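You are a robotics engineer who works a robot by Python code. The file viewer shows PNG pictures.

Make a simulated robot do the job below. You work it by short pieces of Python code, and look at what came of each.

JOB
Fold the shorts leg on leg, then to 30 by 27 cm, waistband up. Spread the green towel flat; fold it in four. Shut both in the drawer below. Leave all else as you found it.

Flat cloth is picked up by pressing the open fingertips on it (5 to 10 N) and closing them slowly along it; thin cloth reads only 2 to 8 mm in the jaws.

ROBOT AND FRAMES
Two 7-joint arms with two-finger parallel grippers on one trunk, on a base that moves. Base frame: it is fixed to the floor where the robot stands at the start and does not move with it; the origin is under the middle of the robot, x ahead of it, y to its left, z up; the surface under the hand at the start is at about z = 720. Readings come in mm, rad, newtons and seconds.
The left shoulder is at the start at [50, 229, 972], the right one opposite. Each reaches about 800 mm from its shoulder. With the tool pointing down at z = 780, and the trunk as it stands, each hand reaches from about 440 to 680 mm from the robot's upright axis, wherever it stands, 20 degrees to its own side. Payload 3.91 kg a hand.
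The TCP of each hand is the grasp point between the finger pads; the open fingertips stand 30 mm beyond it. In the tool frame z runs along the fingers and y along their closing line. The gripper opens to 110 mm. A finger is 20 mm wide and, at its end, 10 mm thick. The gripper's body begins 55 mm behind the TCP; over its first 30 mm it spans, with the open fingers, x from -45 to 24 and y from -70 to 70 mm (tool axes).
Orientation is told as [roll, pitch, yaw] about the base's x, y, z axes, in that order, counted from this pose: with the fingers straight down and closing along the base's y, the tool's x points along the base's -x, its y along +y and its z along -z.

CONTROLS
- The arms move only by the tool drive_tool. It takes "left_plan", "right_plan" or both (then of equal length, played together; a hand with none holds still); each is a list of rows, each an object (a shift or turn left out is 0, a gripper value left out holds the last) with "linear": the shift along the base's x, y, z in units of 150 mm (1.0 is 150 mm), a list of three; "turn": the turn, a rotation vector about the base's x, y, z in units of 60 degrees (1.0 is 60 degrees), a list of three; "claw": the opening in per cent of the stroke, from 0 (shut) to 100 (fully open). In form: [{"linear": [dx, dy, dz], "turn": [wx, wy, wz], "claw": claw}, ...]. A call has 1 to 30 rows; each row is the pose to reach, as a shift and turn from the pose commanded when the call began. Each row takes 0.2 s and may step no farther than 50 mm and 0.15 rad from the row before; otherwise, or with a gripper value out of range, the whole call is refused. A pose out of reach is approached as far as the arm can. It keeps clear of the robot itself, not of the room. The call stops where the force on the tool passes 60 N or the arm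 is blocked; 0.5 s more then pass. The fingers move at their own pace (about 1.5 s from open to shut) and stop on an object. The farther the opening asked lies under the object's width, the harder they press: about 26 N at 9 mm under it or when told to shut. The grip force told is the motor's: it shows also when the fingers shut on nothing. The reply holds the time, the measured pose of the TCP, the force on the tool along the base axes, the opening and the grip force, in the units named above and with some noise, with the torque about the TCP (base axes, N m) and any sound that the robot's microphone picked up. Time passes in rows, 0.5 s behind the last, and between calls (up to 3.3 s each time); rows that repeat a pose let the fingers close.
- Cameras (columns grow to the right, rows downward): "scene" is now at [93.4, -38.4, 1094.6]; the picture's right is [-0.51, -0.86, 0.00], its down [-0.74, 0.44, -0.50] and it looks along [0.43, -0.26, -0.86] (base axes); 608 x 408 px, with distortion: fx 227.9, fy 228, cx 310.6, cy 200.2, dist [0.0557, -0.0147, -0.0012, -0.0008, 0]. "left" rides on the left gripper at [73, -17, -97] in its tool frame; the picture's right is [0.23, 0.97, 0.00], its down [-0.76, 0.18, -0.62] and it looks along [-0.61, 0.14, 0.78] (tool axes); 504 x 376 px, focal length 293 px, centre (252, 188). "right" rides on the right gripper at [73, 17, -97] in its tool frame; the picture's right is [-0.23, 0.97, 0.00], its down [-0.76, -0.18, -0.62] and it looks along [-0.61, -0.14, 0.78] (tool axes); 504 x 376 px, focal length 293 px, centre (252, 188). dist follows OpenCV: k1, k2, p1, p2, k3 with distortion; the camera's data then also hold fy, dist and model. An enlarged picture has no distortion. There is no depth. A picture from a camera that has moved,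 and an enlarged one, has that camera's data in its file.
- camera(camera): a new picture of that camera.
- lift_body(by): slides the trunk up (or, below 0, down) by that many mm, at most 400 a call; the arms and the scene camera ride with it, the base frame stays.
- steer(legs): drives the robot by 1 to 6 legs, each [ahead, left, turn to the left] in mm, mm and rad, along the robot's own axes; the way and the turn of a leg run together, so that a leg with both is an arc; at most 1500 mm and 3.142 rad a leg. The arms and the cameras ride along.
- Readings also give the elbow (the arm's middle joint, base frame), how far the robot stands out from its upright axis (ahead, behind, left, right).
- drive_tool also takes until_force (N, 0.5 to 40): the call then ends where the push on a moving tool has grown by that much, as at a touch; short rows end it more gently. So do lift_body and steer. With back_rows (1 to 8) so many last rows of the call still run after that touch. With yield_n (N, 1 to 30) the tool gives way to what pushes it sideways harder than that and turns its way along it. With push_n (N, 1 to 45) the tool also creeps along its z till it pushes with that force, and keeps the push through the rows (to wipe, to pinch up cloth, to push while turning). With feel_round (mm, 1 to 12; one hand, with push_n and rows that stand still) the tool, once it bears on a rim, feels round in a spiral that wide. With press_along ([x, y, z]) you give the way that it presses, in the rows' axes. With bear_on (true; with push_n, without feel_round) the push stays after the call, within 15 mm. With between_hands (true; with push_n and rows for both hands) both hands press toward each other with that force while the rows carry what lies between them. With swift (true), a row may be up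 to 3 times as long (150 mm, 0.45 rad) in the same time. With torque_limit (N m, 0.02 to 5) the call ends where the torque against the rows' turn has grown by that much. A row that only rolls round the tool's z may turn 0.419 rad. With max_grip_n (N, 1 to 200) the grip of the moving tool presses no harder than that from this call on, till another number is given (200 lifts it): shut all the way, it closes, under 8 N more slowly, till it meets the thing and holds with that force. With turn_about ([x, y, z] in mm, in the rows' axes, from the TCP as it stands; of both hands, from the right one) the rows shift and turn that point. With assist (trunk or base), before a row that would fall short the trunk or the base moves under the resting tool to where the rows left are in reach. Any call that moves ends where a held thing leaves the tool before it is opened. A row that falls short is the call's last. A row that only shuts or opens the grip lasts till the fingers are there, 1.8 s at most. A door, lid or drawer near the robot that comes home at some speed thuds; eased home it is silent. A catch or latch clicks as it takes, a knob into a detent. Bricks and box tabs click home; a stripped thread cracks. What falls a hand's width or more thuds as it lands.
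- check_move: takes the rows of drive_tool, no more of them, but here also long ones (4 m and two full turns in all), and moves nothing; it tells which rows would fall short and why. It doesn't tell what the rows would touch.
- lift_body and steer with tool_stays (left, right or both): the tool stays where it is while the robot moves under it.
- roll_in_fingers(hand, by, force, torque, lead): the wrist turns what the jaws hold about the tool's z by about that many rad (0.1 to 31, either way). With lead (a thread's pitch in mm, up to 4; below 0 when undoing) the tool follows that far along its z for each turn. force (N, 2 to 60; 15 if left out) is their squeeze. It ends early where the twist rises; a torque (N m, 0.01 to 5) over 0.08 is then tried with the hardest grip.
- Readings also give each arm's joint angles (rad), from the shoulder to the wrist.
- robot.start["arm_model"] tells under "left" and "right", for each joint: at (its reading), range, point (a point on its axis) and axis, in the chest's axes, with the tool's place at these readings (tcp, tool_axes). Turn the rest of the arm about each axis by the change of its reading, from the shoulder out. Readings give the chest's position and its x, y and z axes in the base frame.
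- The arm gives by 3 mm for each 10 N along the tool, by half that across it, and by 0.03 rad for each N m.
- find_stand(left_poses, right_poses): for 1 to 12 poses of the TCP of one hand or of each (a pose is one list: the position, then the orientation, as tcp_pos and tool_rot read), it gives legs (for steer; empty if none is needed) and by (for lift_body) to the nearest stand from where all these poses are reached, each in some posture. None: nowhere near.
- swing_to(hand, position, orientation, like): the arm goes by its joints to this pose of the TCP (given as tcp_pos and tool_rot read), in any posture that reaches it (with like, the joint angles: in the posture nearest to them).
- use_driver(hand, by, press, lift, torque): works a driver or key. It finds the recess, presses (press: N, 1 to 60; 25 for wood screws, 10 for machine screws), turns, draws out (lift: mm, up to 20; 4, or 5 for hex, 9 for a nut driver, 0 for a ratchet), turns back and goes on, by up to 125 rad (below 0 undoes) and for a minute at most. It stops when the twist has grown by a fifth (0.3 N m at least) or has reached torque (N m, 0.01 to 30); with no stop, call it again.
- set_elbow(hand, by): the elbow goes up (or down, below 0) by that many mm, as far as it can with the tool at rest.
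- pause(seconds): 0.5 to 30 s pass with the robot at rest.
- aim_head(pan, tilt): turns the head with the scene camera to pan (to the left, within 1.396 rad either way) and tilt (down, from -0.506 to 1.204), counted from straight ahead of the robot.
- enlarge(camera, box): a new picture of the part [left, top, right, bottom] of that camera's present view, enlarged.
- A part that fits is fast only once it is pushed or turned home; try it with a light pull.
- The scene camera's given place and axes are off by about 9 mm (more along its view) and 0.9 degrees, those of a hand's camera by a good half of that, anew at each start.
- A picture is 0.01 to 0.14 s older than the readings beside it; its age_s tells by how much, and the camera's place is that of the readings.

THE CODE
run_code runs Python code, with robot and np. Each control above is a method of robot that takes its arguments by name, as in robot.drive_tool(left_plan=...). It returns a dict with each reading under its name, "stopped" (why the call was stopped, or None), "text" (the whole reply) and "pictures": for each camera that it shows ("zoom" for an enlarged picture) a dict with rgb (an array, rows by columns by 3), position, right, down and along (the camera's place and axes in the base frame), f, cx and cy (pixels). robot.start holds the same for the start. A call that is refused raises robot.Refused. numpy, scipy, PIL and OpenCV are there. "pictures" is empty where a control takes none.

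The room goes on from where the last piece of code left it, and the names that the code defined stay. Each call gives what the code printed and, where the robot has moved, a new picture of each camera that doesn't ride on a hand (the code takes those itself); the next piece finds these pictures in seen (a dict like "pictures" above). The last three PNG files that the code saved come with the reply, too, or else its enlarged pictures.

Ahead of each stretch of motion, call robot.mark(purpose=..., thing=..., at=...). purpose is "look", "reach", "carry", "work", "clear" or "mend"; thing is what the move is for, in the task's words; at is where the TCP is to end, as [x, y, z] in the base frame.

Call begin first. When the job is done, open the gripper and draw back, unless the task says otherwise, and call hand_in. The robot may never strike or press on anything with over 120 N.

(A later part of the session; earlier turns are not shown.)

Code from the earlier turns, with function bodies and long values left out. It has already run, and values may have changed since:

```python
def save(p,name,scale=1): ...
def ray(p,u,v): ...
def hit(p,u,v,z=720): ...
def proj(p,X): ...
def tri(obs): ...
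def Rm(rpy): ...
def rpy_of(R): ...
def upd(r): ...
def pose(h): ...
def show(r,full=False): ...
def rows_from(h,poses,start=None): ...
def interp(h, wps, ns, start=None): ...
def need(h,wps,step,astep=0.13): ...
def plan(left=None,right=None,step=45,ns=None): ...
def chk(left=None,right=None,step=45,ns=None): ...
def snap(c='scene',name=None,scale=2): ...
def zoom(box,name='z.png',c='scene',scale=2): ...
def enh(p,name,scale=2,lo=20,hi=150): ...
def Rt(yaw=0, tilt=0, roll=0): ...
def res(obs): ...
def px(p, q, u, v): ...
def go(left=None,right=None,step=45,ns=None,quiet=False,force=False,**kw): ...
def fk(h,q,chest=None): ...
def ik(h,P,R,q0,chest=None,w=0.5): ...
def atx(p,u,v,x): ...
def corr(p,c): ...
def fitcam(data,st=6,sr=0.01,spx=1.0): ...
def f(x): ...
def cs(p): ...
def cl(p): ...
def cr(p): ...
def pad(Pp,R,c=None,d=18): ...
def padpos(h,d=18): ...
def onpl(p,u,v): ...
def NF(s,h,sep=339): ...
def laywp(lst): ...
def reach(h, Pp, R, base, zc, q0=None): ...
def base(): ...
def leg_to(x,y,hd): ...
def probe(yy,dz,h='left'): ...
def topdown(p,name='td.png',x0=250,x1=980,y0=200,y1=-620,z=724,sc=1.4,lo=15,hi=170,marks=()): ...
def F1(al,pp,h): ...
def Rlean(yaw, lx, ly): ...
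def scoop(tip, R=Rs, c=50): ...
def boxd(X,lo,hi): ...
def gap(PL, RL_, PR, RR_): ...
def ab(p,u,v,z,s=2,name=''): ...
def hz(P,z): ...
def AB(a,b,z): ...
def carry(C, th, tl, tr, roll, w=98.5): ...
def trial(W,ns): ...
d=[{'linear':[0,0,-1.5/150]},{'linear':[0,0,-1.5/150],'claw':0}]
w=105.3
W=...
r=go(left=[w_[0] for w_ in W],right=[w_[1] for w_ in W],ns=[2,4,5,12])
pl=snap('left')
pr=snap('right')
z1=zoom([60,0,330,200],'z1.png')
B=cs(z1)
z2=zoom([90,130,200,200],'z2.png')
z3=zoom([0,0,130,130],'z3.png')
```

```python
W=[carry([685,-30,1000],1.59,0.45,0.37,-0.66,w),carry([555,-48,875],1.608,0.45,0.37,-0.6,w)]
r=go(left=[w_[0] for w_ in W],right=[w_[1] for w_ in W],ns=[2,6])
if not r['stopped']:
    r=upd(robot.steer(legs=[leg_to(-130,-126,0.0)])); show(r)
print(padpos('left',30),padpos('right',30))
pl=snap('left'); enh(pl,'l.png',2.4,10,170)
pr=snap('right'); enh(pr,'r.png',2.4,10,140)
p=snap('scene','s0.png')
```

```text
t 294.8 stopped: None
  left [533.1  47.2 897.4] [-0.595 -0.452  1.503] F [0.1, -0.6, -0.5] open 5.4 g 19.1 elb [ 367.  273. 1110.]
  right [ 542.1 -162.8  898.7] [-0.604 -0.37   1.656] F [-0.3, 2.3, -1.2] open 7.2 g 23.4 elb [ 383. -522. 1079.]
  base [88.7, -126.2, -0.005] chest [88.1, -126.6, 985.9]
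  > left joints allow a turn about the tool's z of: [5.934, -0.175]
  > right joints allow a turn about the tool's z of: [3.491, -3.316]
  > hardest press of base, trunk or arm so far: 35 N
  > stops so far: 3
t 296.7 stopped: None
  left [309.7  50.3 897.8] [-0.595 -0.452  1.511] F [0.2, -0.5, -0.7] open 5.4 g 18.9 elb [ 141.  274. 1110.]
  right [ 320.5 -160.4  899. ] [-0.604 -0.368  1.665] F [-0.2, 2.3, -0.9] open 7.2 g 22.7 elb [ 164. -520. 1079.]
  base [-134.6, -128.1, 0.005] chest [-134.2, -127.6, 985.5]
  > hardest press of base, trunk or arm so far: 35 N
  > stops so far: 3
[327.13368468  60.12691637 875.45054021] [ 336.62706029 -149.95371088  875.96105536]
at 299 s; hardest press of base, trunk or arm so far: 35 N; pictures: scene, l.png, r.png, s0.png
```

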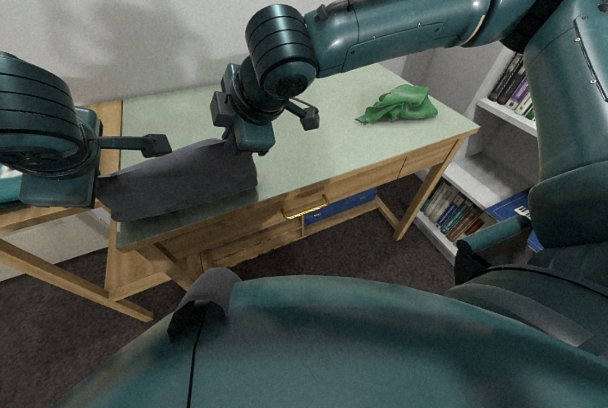

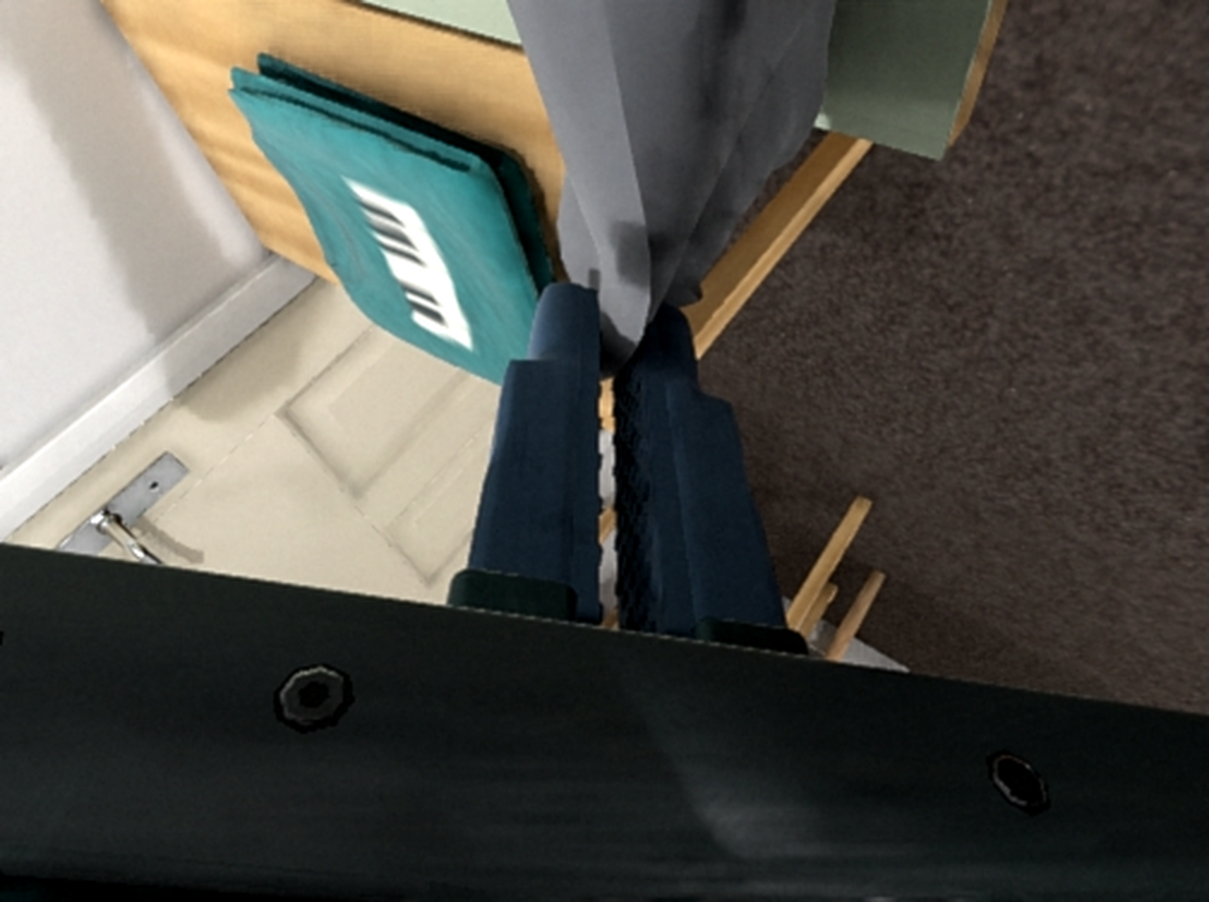

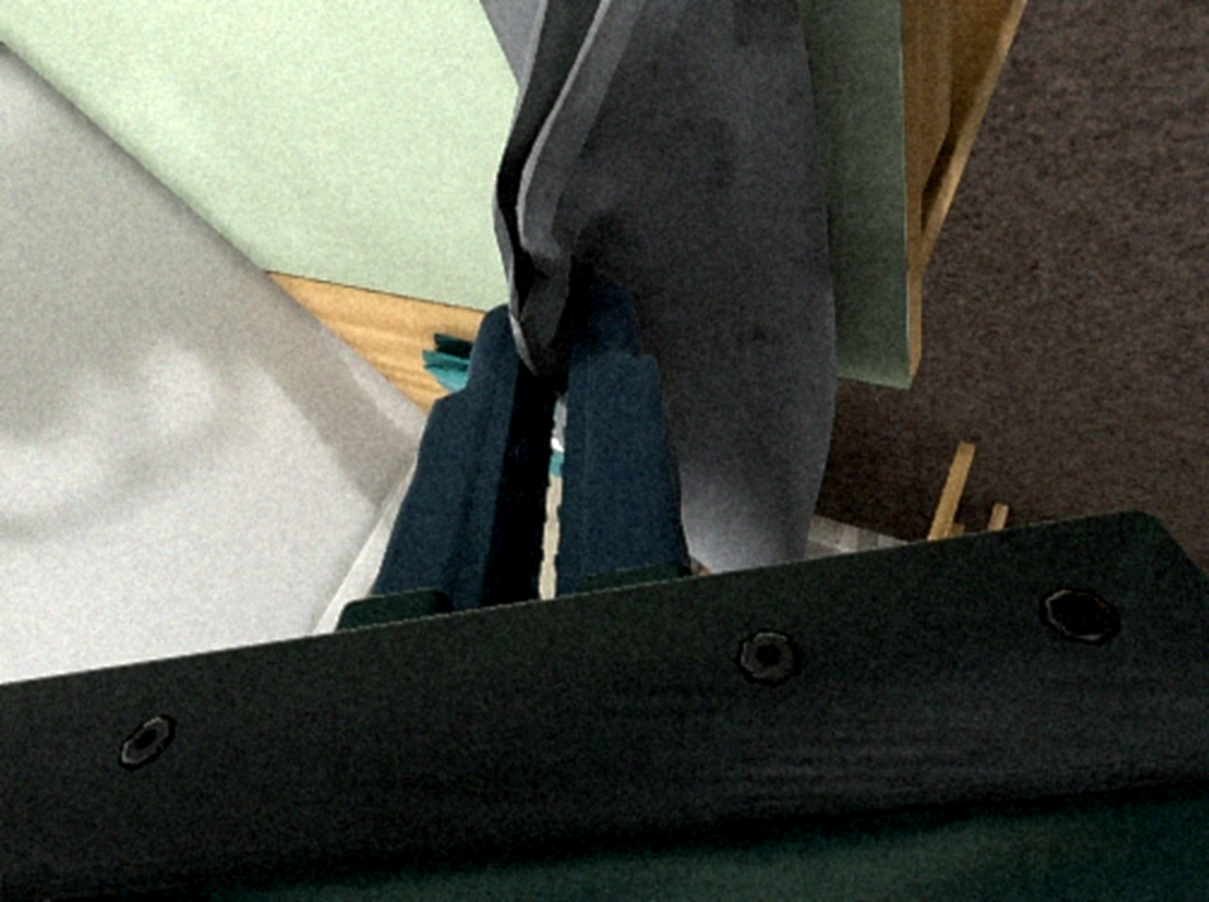

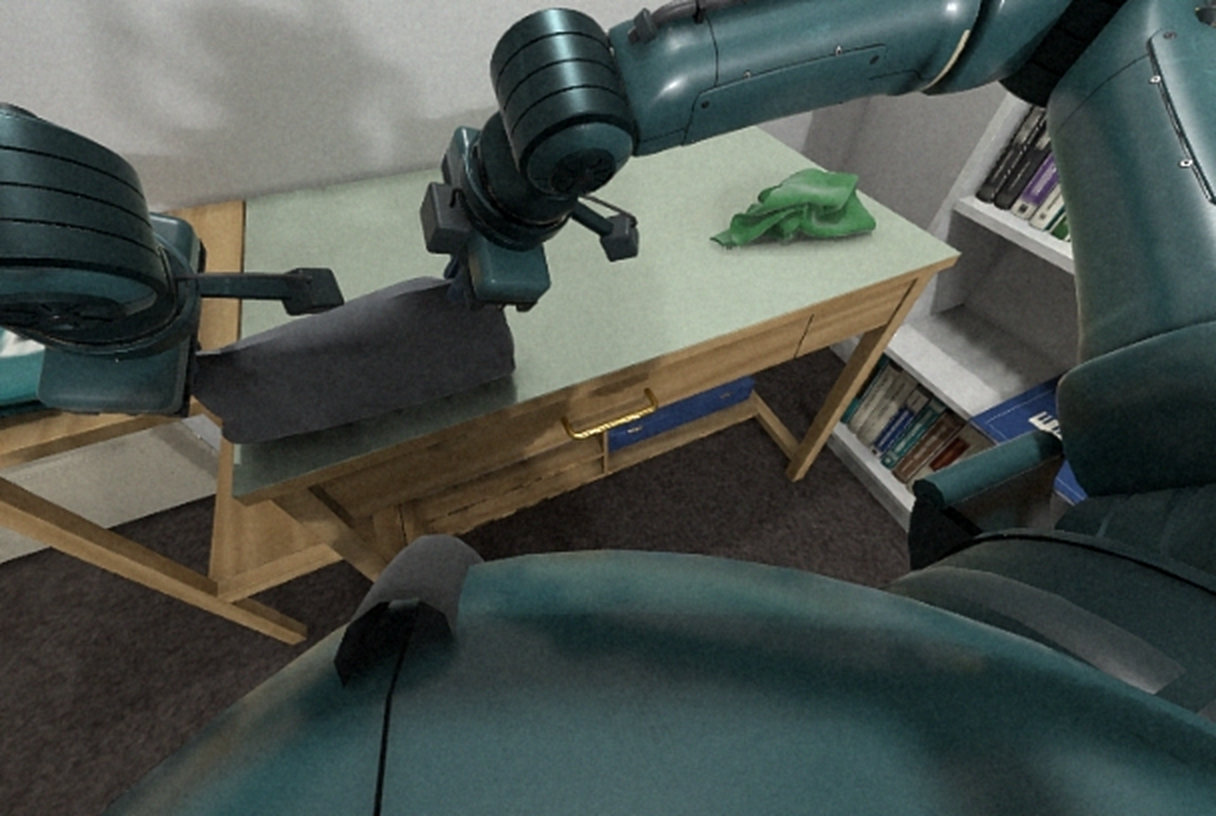

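```python
zH1=zoom([265,175,345,235],'zh.png')
zD1=zoom([100,110,500,300],'zd.png')
B=cs(p); C2=cr(pr)
for u,v in ((513,368),(400,402),(240,442)):
    print([hit(B,u/2,v/2,z).round(0) for z in (725,740,760)])
for u,v in ((800,0),(832,250),(835,375)):
    print('R',[hit(C2,u/2.4,v/2.4,z).round(0) for z in (725,740,760)])
for u,v in ((900,0),(908,385)): print('edge',hit(C2,u/2.4,v/2.4,719.3).round(0))
for u,v in ((234,498),(600,378),(959,254)): print('edge s',hit(B,u/2,v/2,719.3).round(0))
W=[carry([470,-48,1000],1.608,0.42,0.37,-0.75,w),carry([605,-50,1018],1.608,0.35,0.35,-0.9,w),carry([560,-50,1000],1.608,0.38,0.35,-0.85,w),carry([295,-50,742],1.608,0.45,0.37,-0.5,w)]
chk(left=[w_[0] for w_ in W],right=[w_[1] for w_ in W],ns=[5,4,2,11]);
```

```text
[array([ 367., -178.,  725.]), array([ 352., -177.,  740.]), array([ 332., -175.,  760.])]
[array([362., -46., 725.]), array([347., -50., 740.]), array([328., -55., 760.])]
[array([366., 109., 725.]), array([351., 100., 740.]), array([331.,  87., 760.])]
R [array([ 347., -117.,  725.]), array([ 341., -127.,  740.]), array([ 332., -139.,  760.])]
R [array([344.,  -7., 725.]), array([338., -24., 740.]), array([330., -48., 760.])]
R [array([349.,  94., 725.]), array([343.,  69., 740.]), array([334.,  36., 760.])]
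edge [ 319. -112.  719.]
edge [312.  98. 719.]
edge s [301. 112. 719.]
edge s [ 317. -273.  719.]
edge s [ 350. -886.  719.]
every row is in reach
at 304 s; hardest press of base, trunk or arm so far: 35 N; pictures: scene, zh.png, zd.png
```

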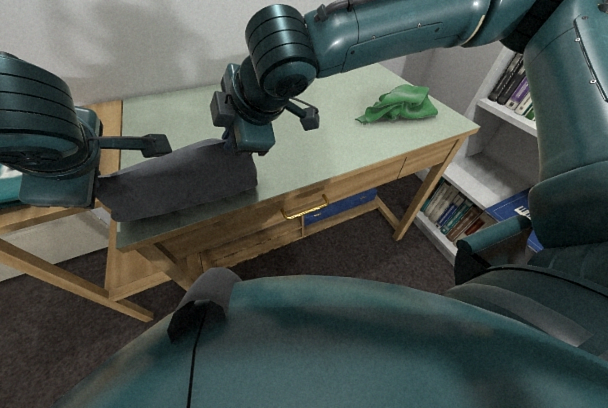

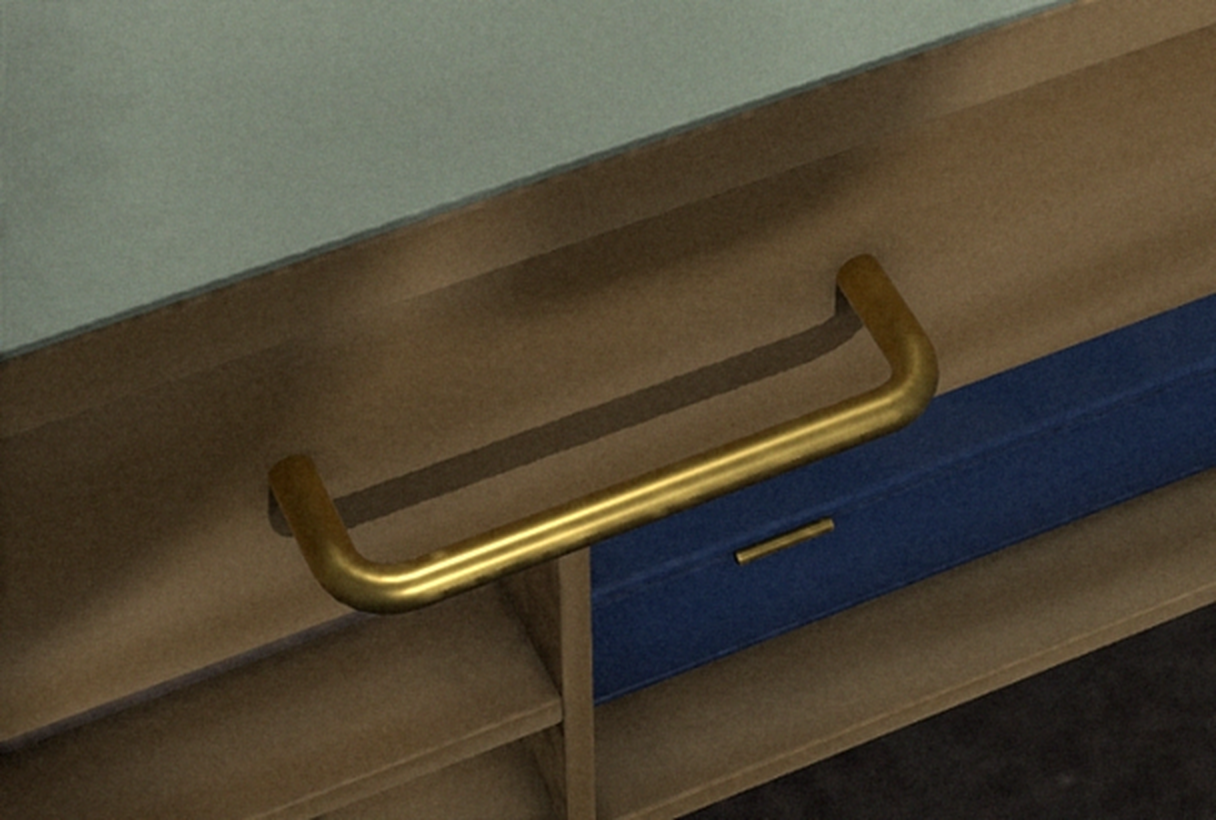

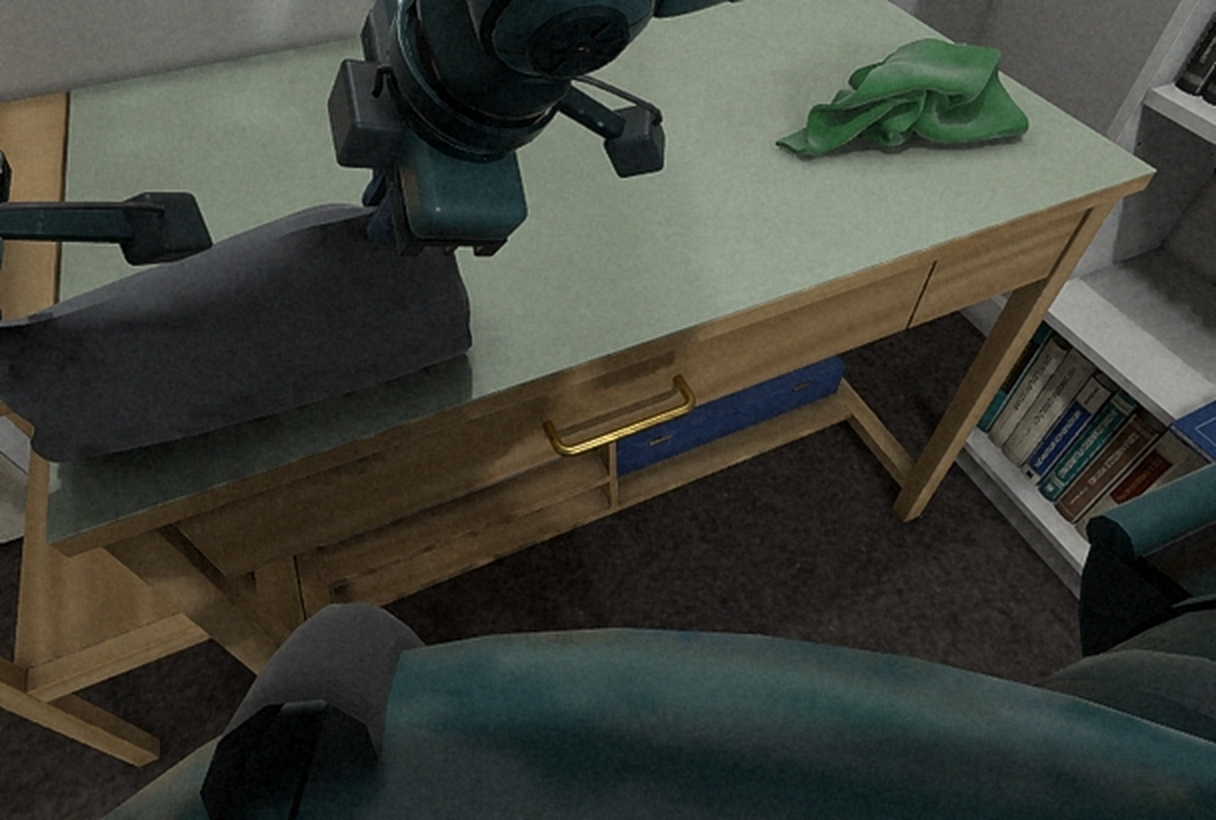

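```python
robot.mark(purpose='mend',thing='folded shorts (lay farther from the table edge)',at=[290,45,765])
W=[carry([460,-50,1005],1.608,0.42,0.37,-0.75,w),carry([520,-52,1030],1.608,0.38,0.36,-0.82,w),carry([625,-54,1028],1.608,0.35,0.35,-0.92,w)]
r=go(left=[w_[0] for w_ in W],right=[w_[1] for w_ in W],ns=[6,2,4])
z1=zoom([90,0,300,190],'z1.png'); enh(z1,'z1.png',2,10,150)
pl=snap('left'); enh(pl,'l.png',2.4,10,170)
pr=snap('right'); enh(pr,'r.png',2.4,10,140)
```

```text
t 307.6 stopped: None
  left [ 596.5   46.6 1044.8] [-0.918 -0.347  1.508] F [0.1, -0.2, -1.1] open 5.4 g 18.5 elb [ 193.  176. 1100.]
  right [ 605.7 -167.7 1044.9] [-0.921 -0.347  1.658] F [0.0, 2.4, -1.1] open 7.2 g 23.2 elb [ 211. -376. 1081.]
  base [-133.8, -128.3, 0.006] chest [-134.7, -127.7, 986.1]
  > left joints allow a turn about the tool's z of: [5.061, -0.873]
  > right joints allow a turn about the tool's z of: [3.84, -2.094]
  > hardest press of base, trunk or arm so far: 35 N
  > stops so far: 3
at 310 s; hardest press of base, trunk or arm so far: 35 N; pictures: scene, z1.png, l.png, r.png
```

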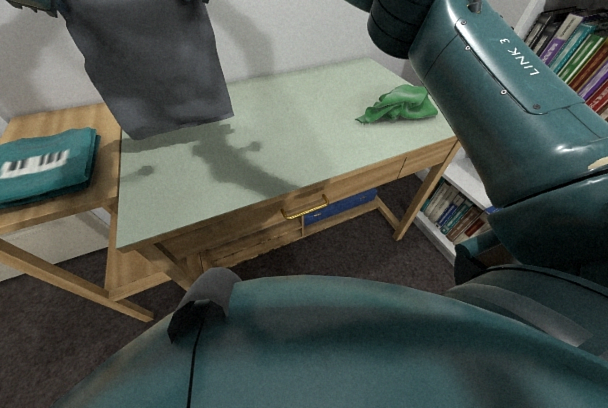

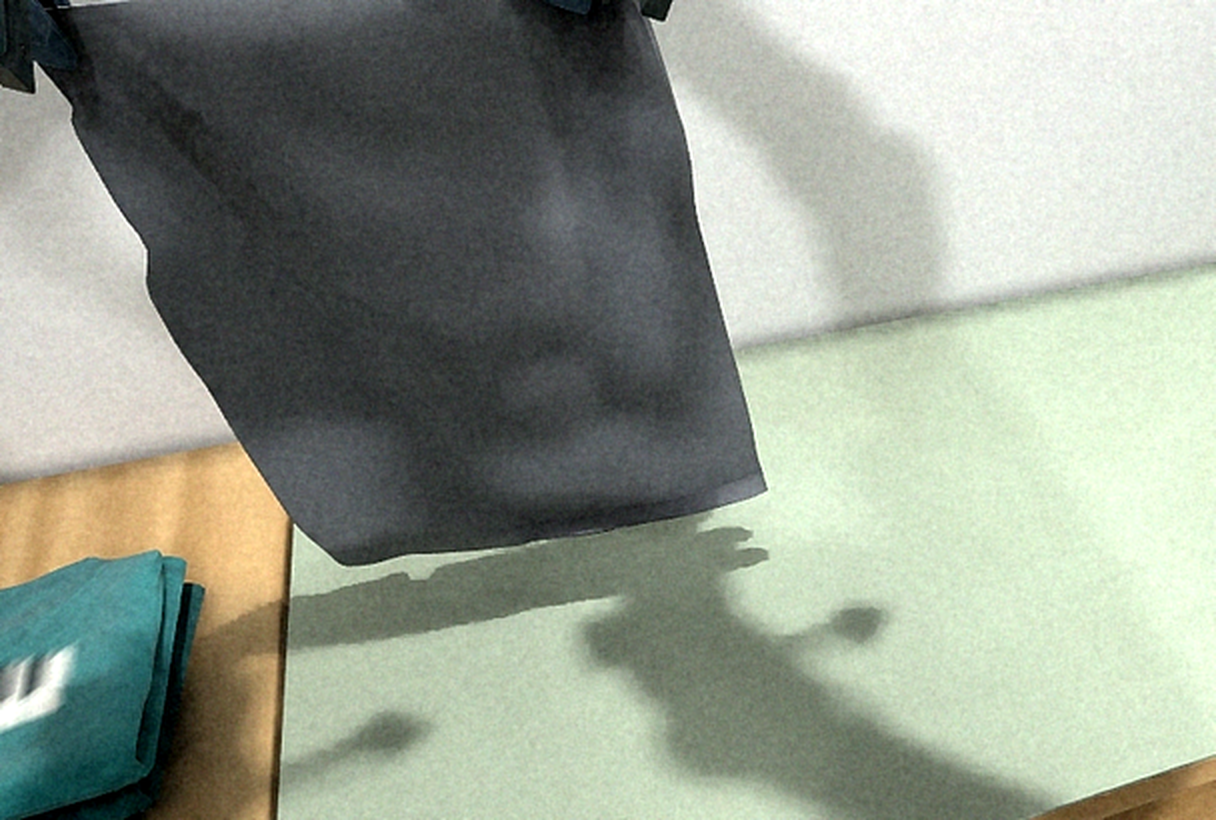

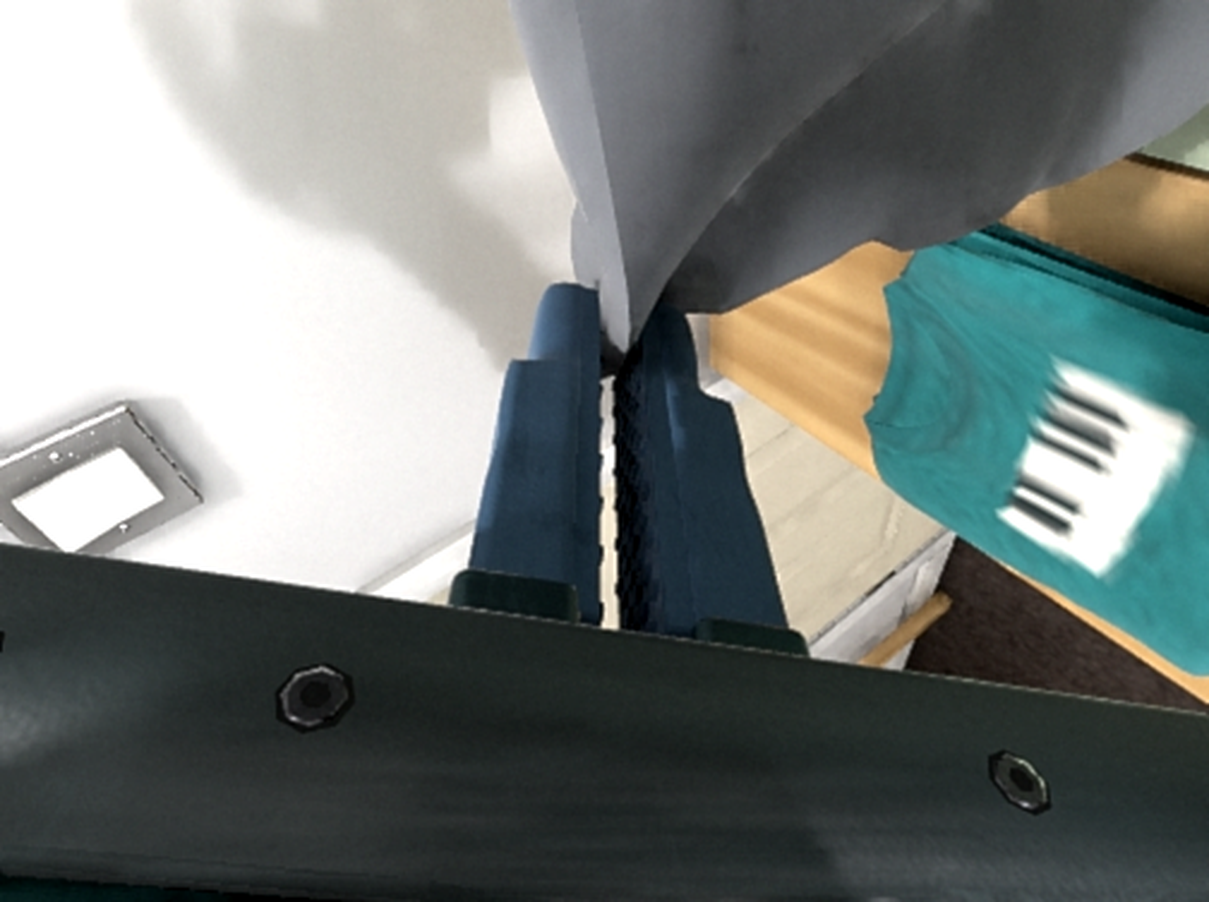

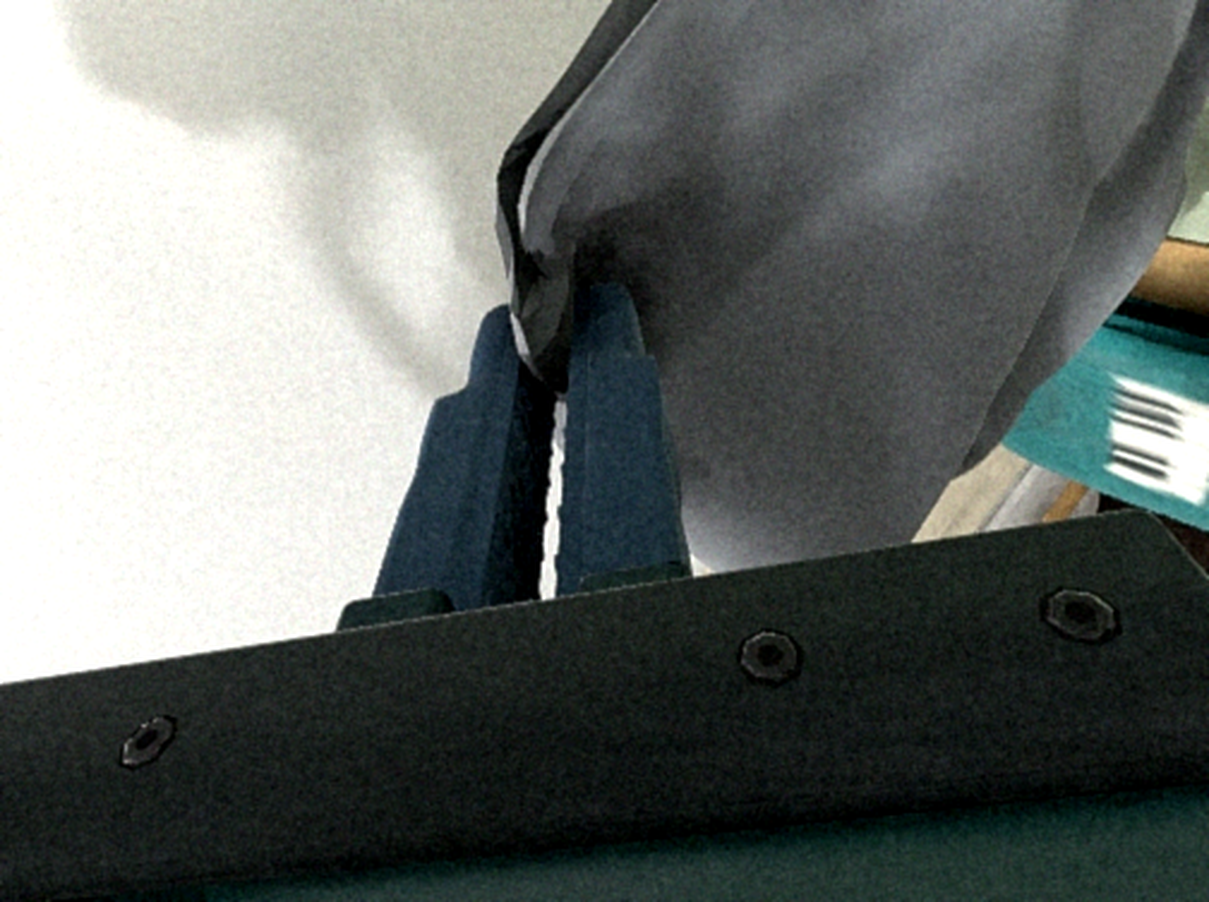

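```python
robot.mark(purpose='carry',thing='folded shorts (to the front left)',at=[292,45,765])
W=[carry([615,-54,1003],1.608,0.35,0.35,-0.9,w),carry([550,-54,972],1.608,0.38,0.35,-0.85,w),carry([303,-54,744],1.608,0.45,0.37,-0.45,w)]
r=go(left=[w_[0] for w_ in W],right=[w_[1] for w_ in W],ns=[1,3,11])
print(padpos('left',30),padpos('right',30))
z1=zoom([100,90,310,260],'z1.png'); enh(z1,'z1.png',2,10,150)
pl=snap('left'); enh(pl,'l.png',2.4,10,170)
pr=snap('right'); enh(pr,'r.png',2.4,10,140)
```

```text
t 313.7 stopped: None
  left [285.2  40.1 770. ] [-0.45  -0.452  1.513] F [1.0, 0.4, 1.4] open 5.4 g 19.0 elb [ 180.  261. 1001.]
  right [ 295.1 -170.   769.6] [-0.453 -0.375  1.658] F [0.3, 1.4, -0.2] open 6.9 g 22.2 elb [ 175. -525. 1012.]
  base [-133.8, -128.3, 0.006] chest [-134.9, -127.6, 985.2]
  > left joints allow a turn about the tool's z of: [6.283, -0.175]
  > right joints allow a turn about the tool's z of: [4.014, -3.84]
  > hardest press of base, trunk or arm so far: 35 N
  > stops so far: 3
[298.90870963  51.12506541 745.69939892] [ 307.31958483 -159.01412469  744.50035279]
at 314 s; hardest press of base, trunk or arm so far: 35 N; pictures: scene, z1.png, l.png, r.png
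```

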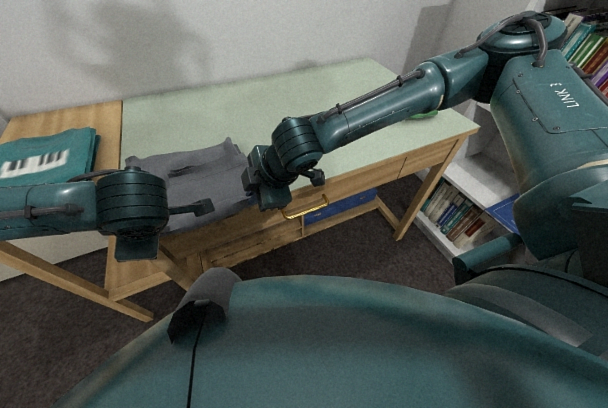

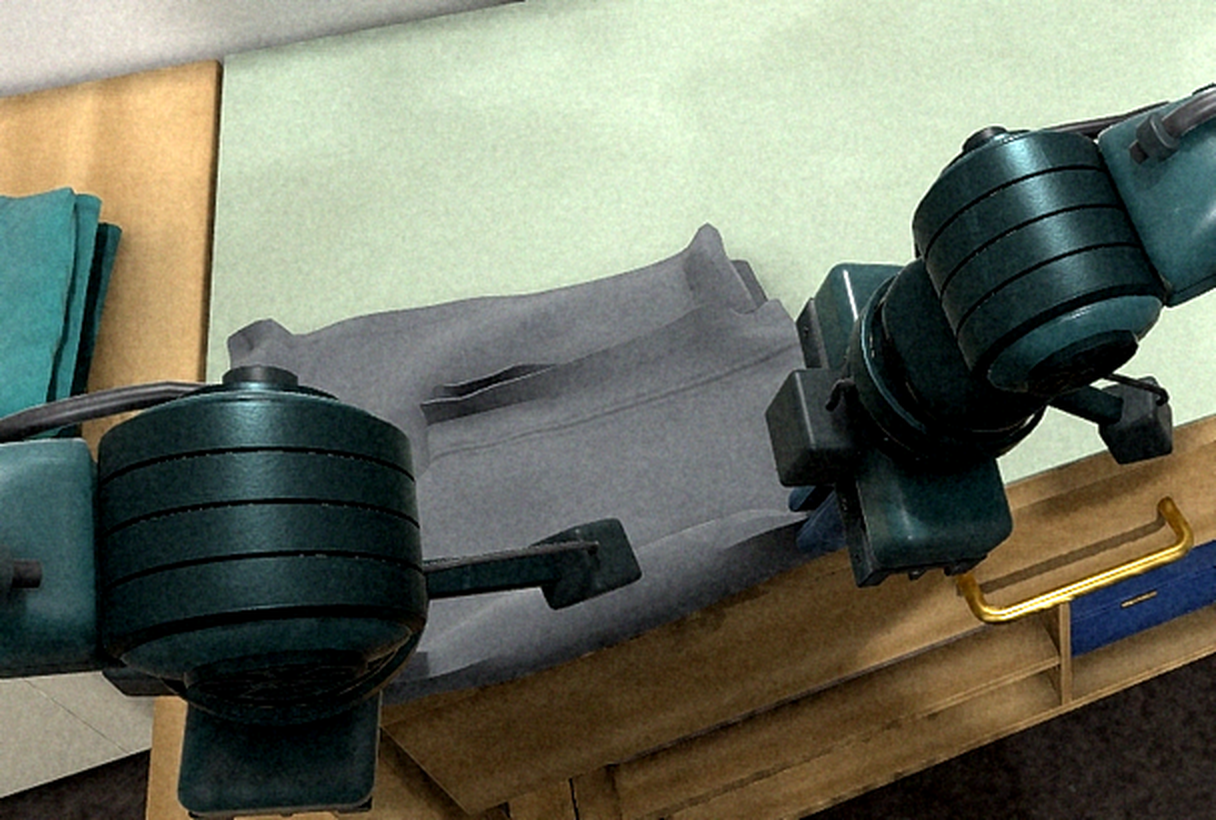

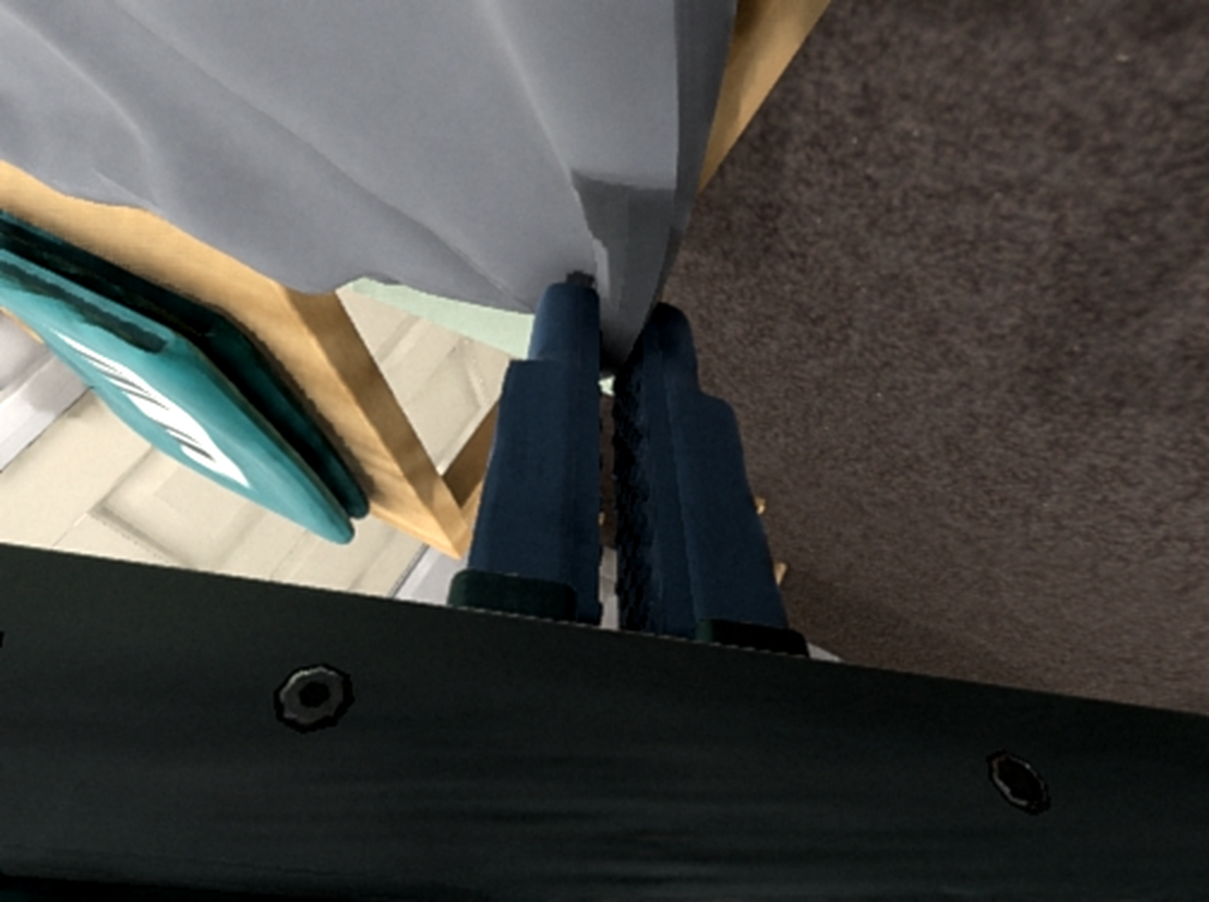

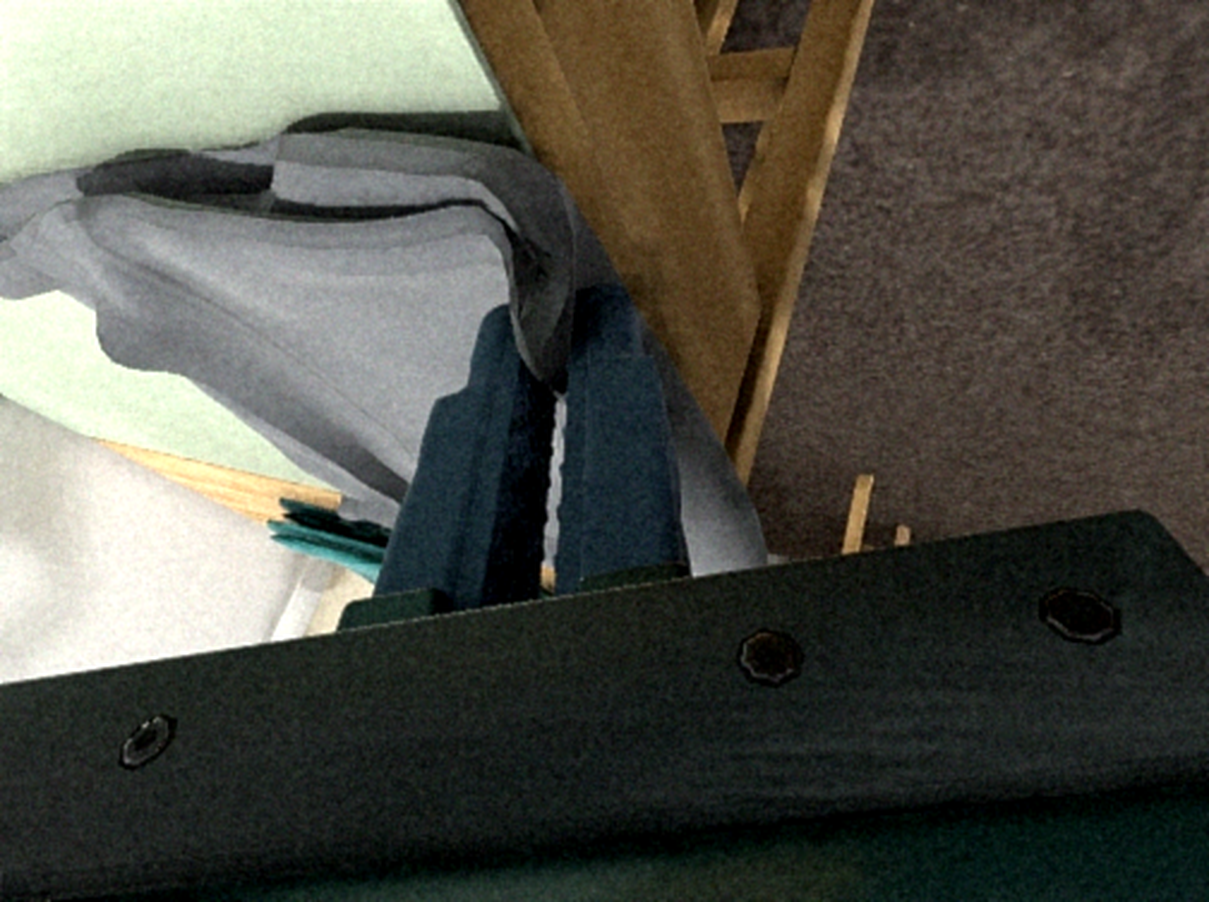

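```python
B=cs(z1)
topdown(B,'td.png',x0=230,x1=680,y0=200,y1=-300,z=727,sc=2.2,lo=10,hi=150)
z2=zoom([120,125,260,190],'z2.png'); enh(z2,'z2.png',2,20,130)
```

```text
at 314 s; hardest press of base, trunk or arm so far: 35 N; pictures: td.png, z2.png
```

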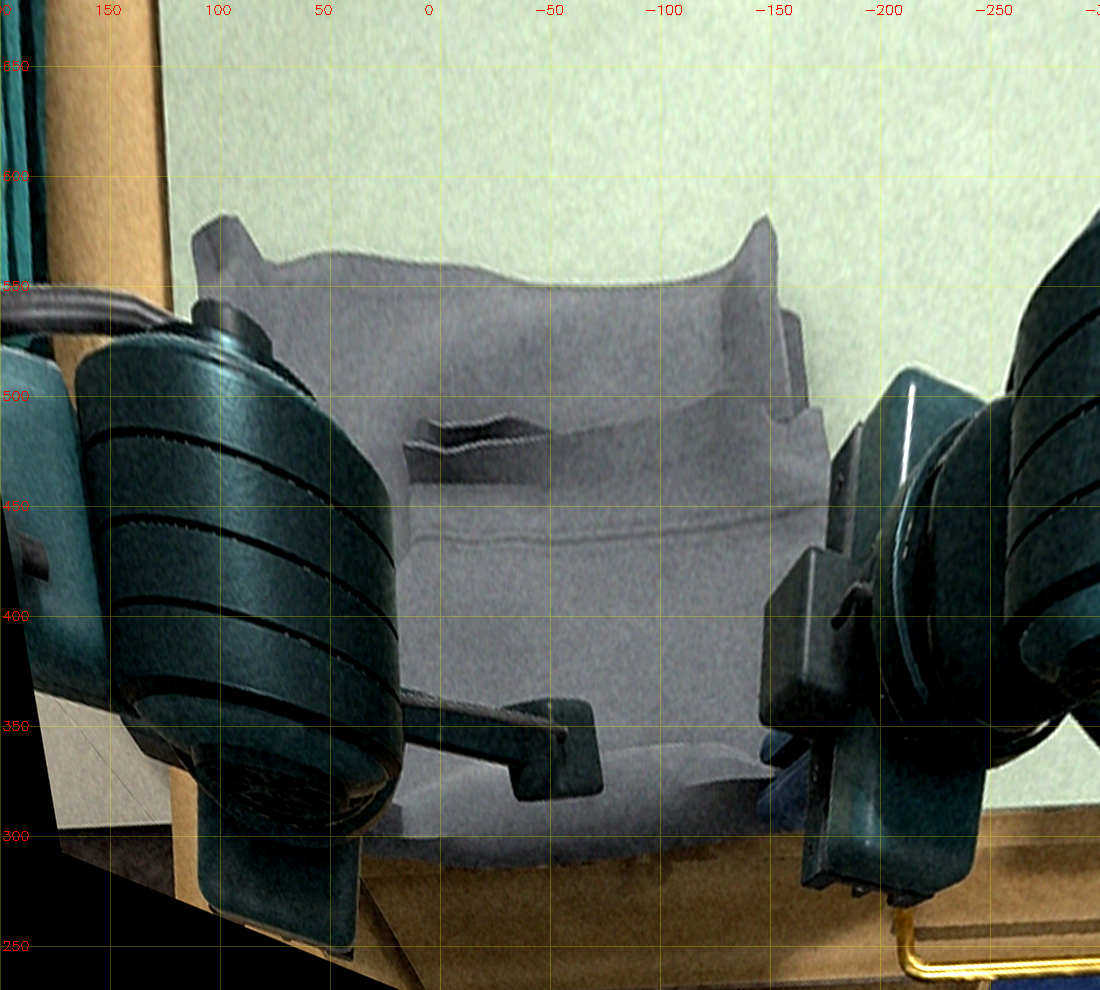

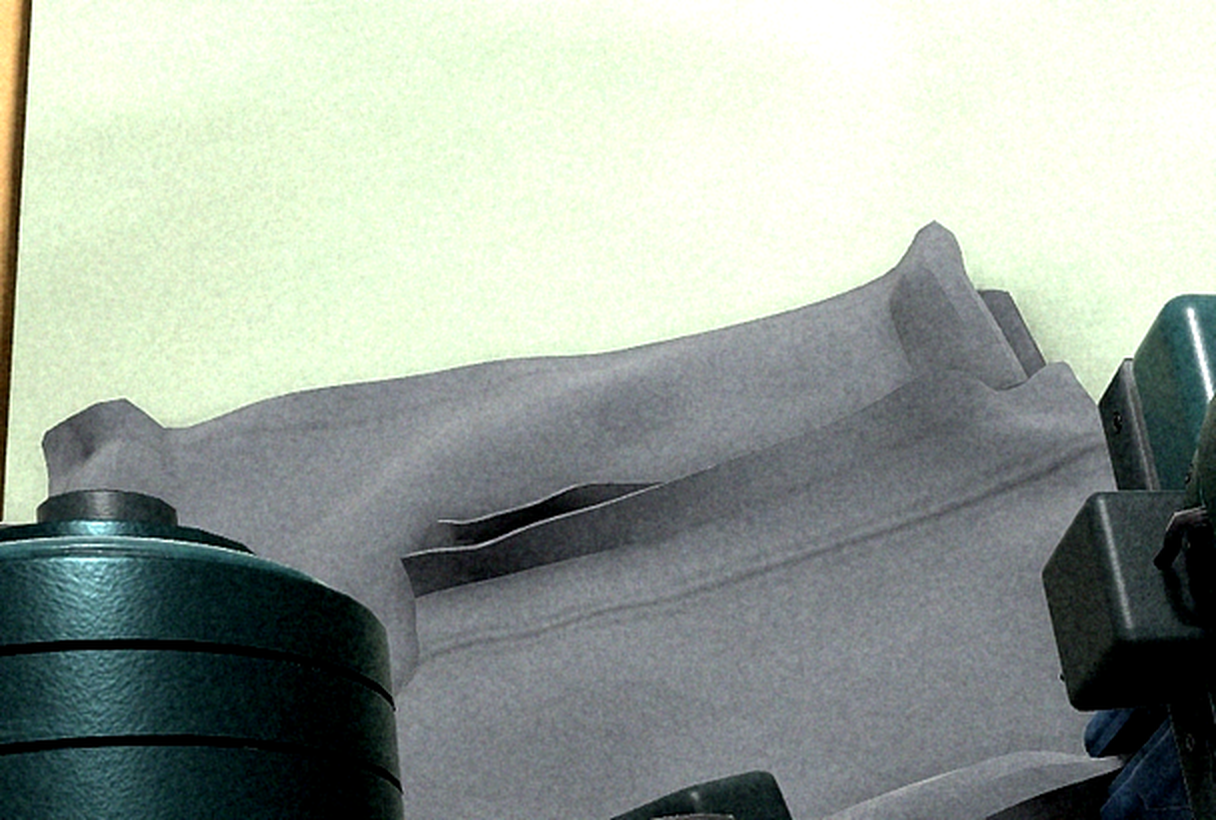

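```python
W=[carry([338,-54,742],1.608,0.45,0.37,-0.1,w)]
r=go(left=[w_[0] for w_ in W],right=[w_[1] for w_ in W],ns=[4])
print(padpos('left',30),padpos('right',30))
z1=zoom([100,90,310,260],'z1.png'); 
topdown(cs(z1),'td.png',x0=230,x1=680,y0=200,y1=-300,z=727,sc=2.2,lo=10,hi=150)
pl=snap('left'); enh(pl,'l.png',2.4,10,170)
pr=snap('right'); enh(pr,'r.png',2.4,10,140)
```

```text
t 315.5 stopped: None
  left [329.4  37.6 769.1] [-0.098 -0.443  1.503] F [-1.8, 0.0, 3.3] open 5.4 g 18.5 elb [196. 232. 997.]
  right [ 339.7 -170.2  770.8] [-0.094 -0.37   1.66 ] F [-0.9, 1.0, 0.5] open 6.9 g 22.3 elb [ 191. -500. 1009.]
  base [-133.8, -128.3, 0.006] chest [-135.4, -127.5, 985.3]
  > left joints allow a turn about the tool's z of: [5.76, -0.349]
  > right joints allow a turn about the tool's z of: [4.014, -2.443]
  > hardest press of base, trunk or arm so far: 35 N
  > stops so far: 3
[333.1955359   50.16960152 742.12595646] [ 341.54247981 -159.19152237  742.95365934]
at 315 s; hardest press of base, trunk or arm so far: 35 N; pictures: scene, td.png, l.png, r.png
```

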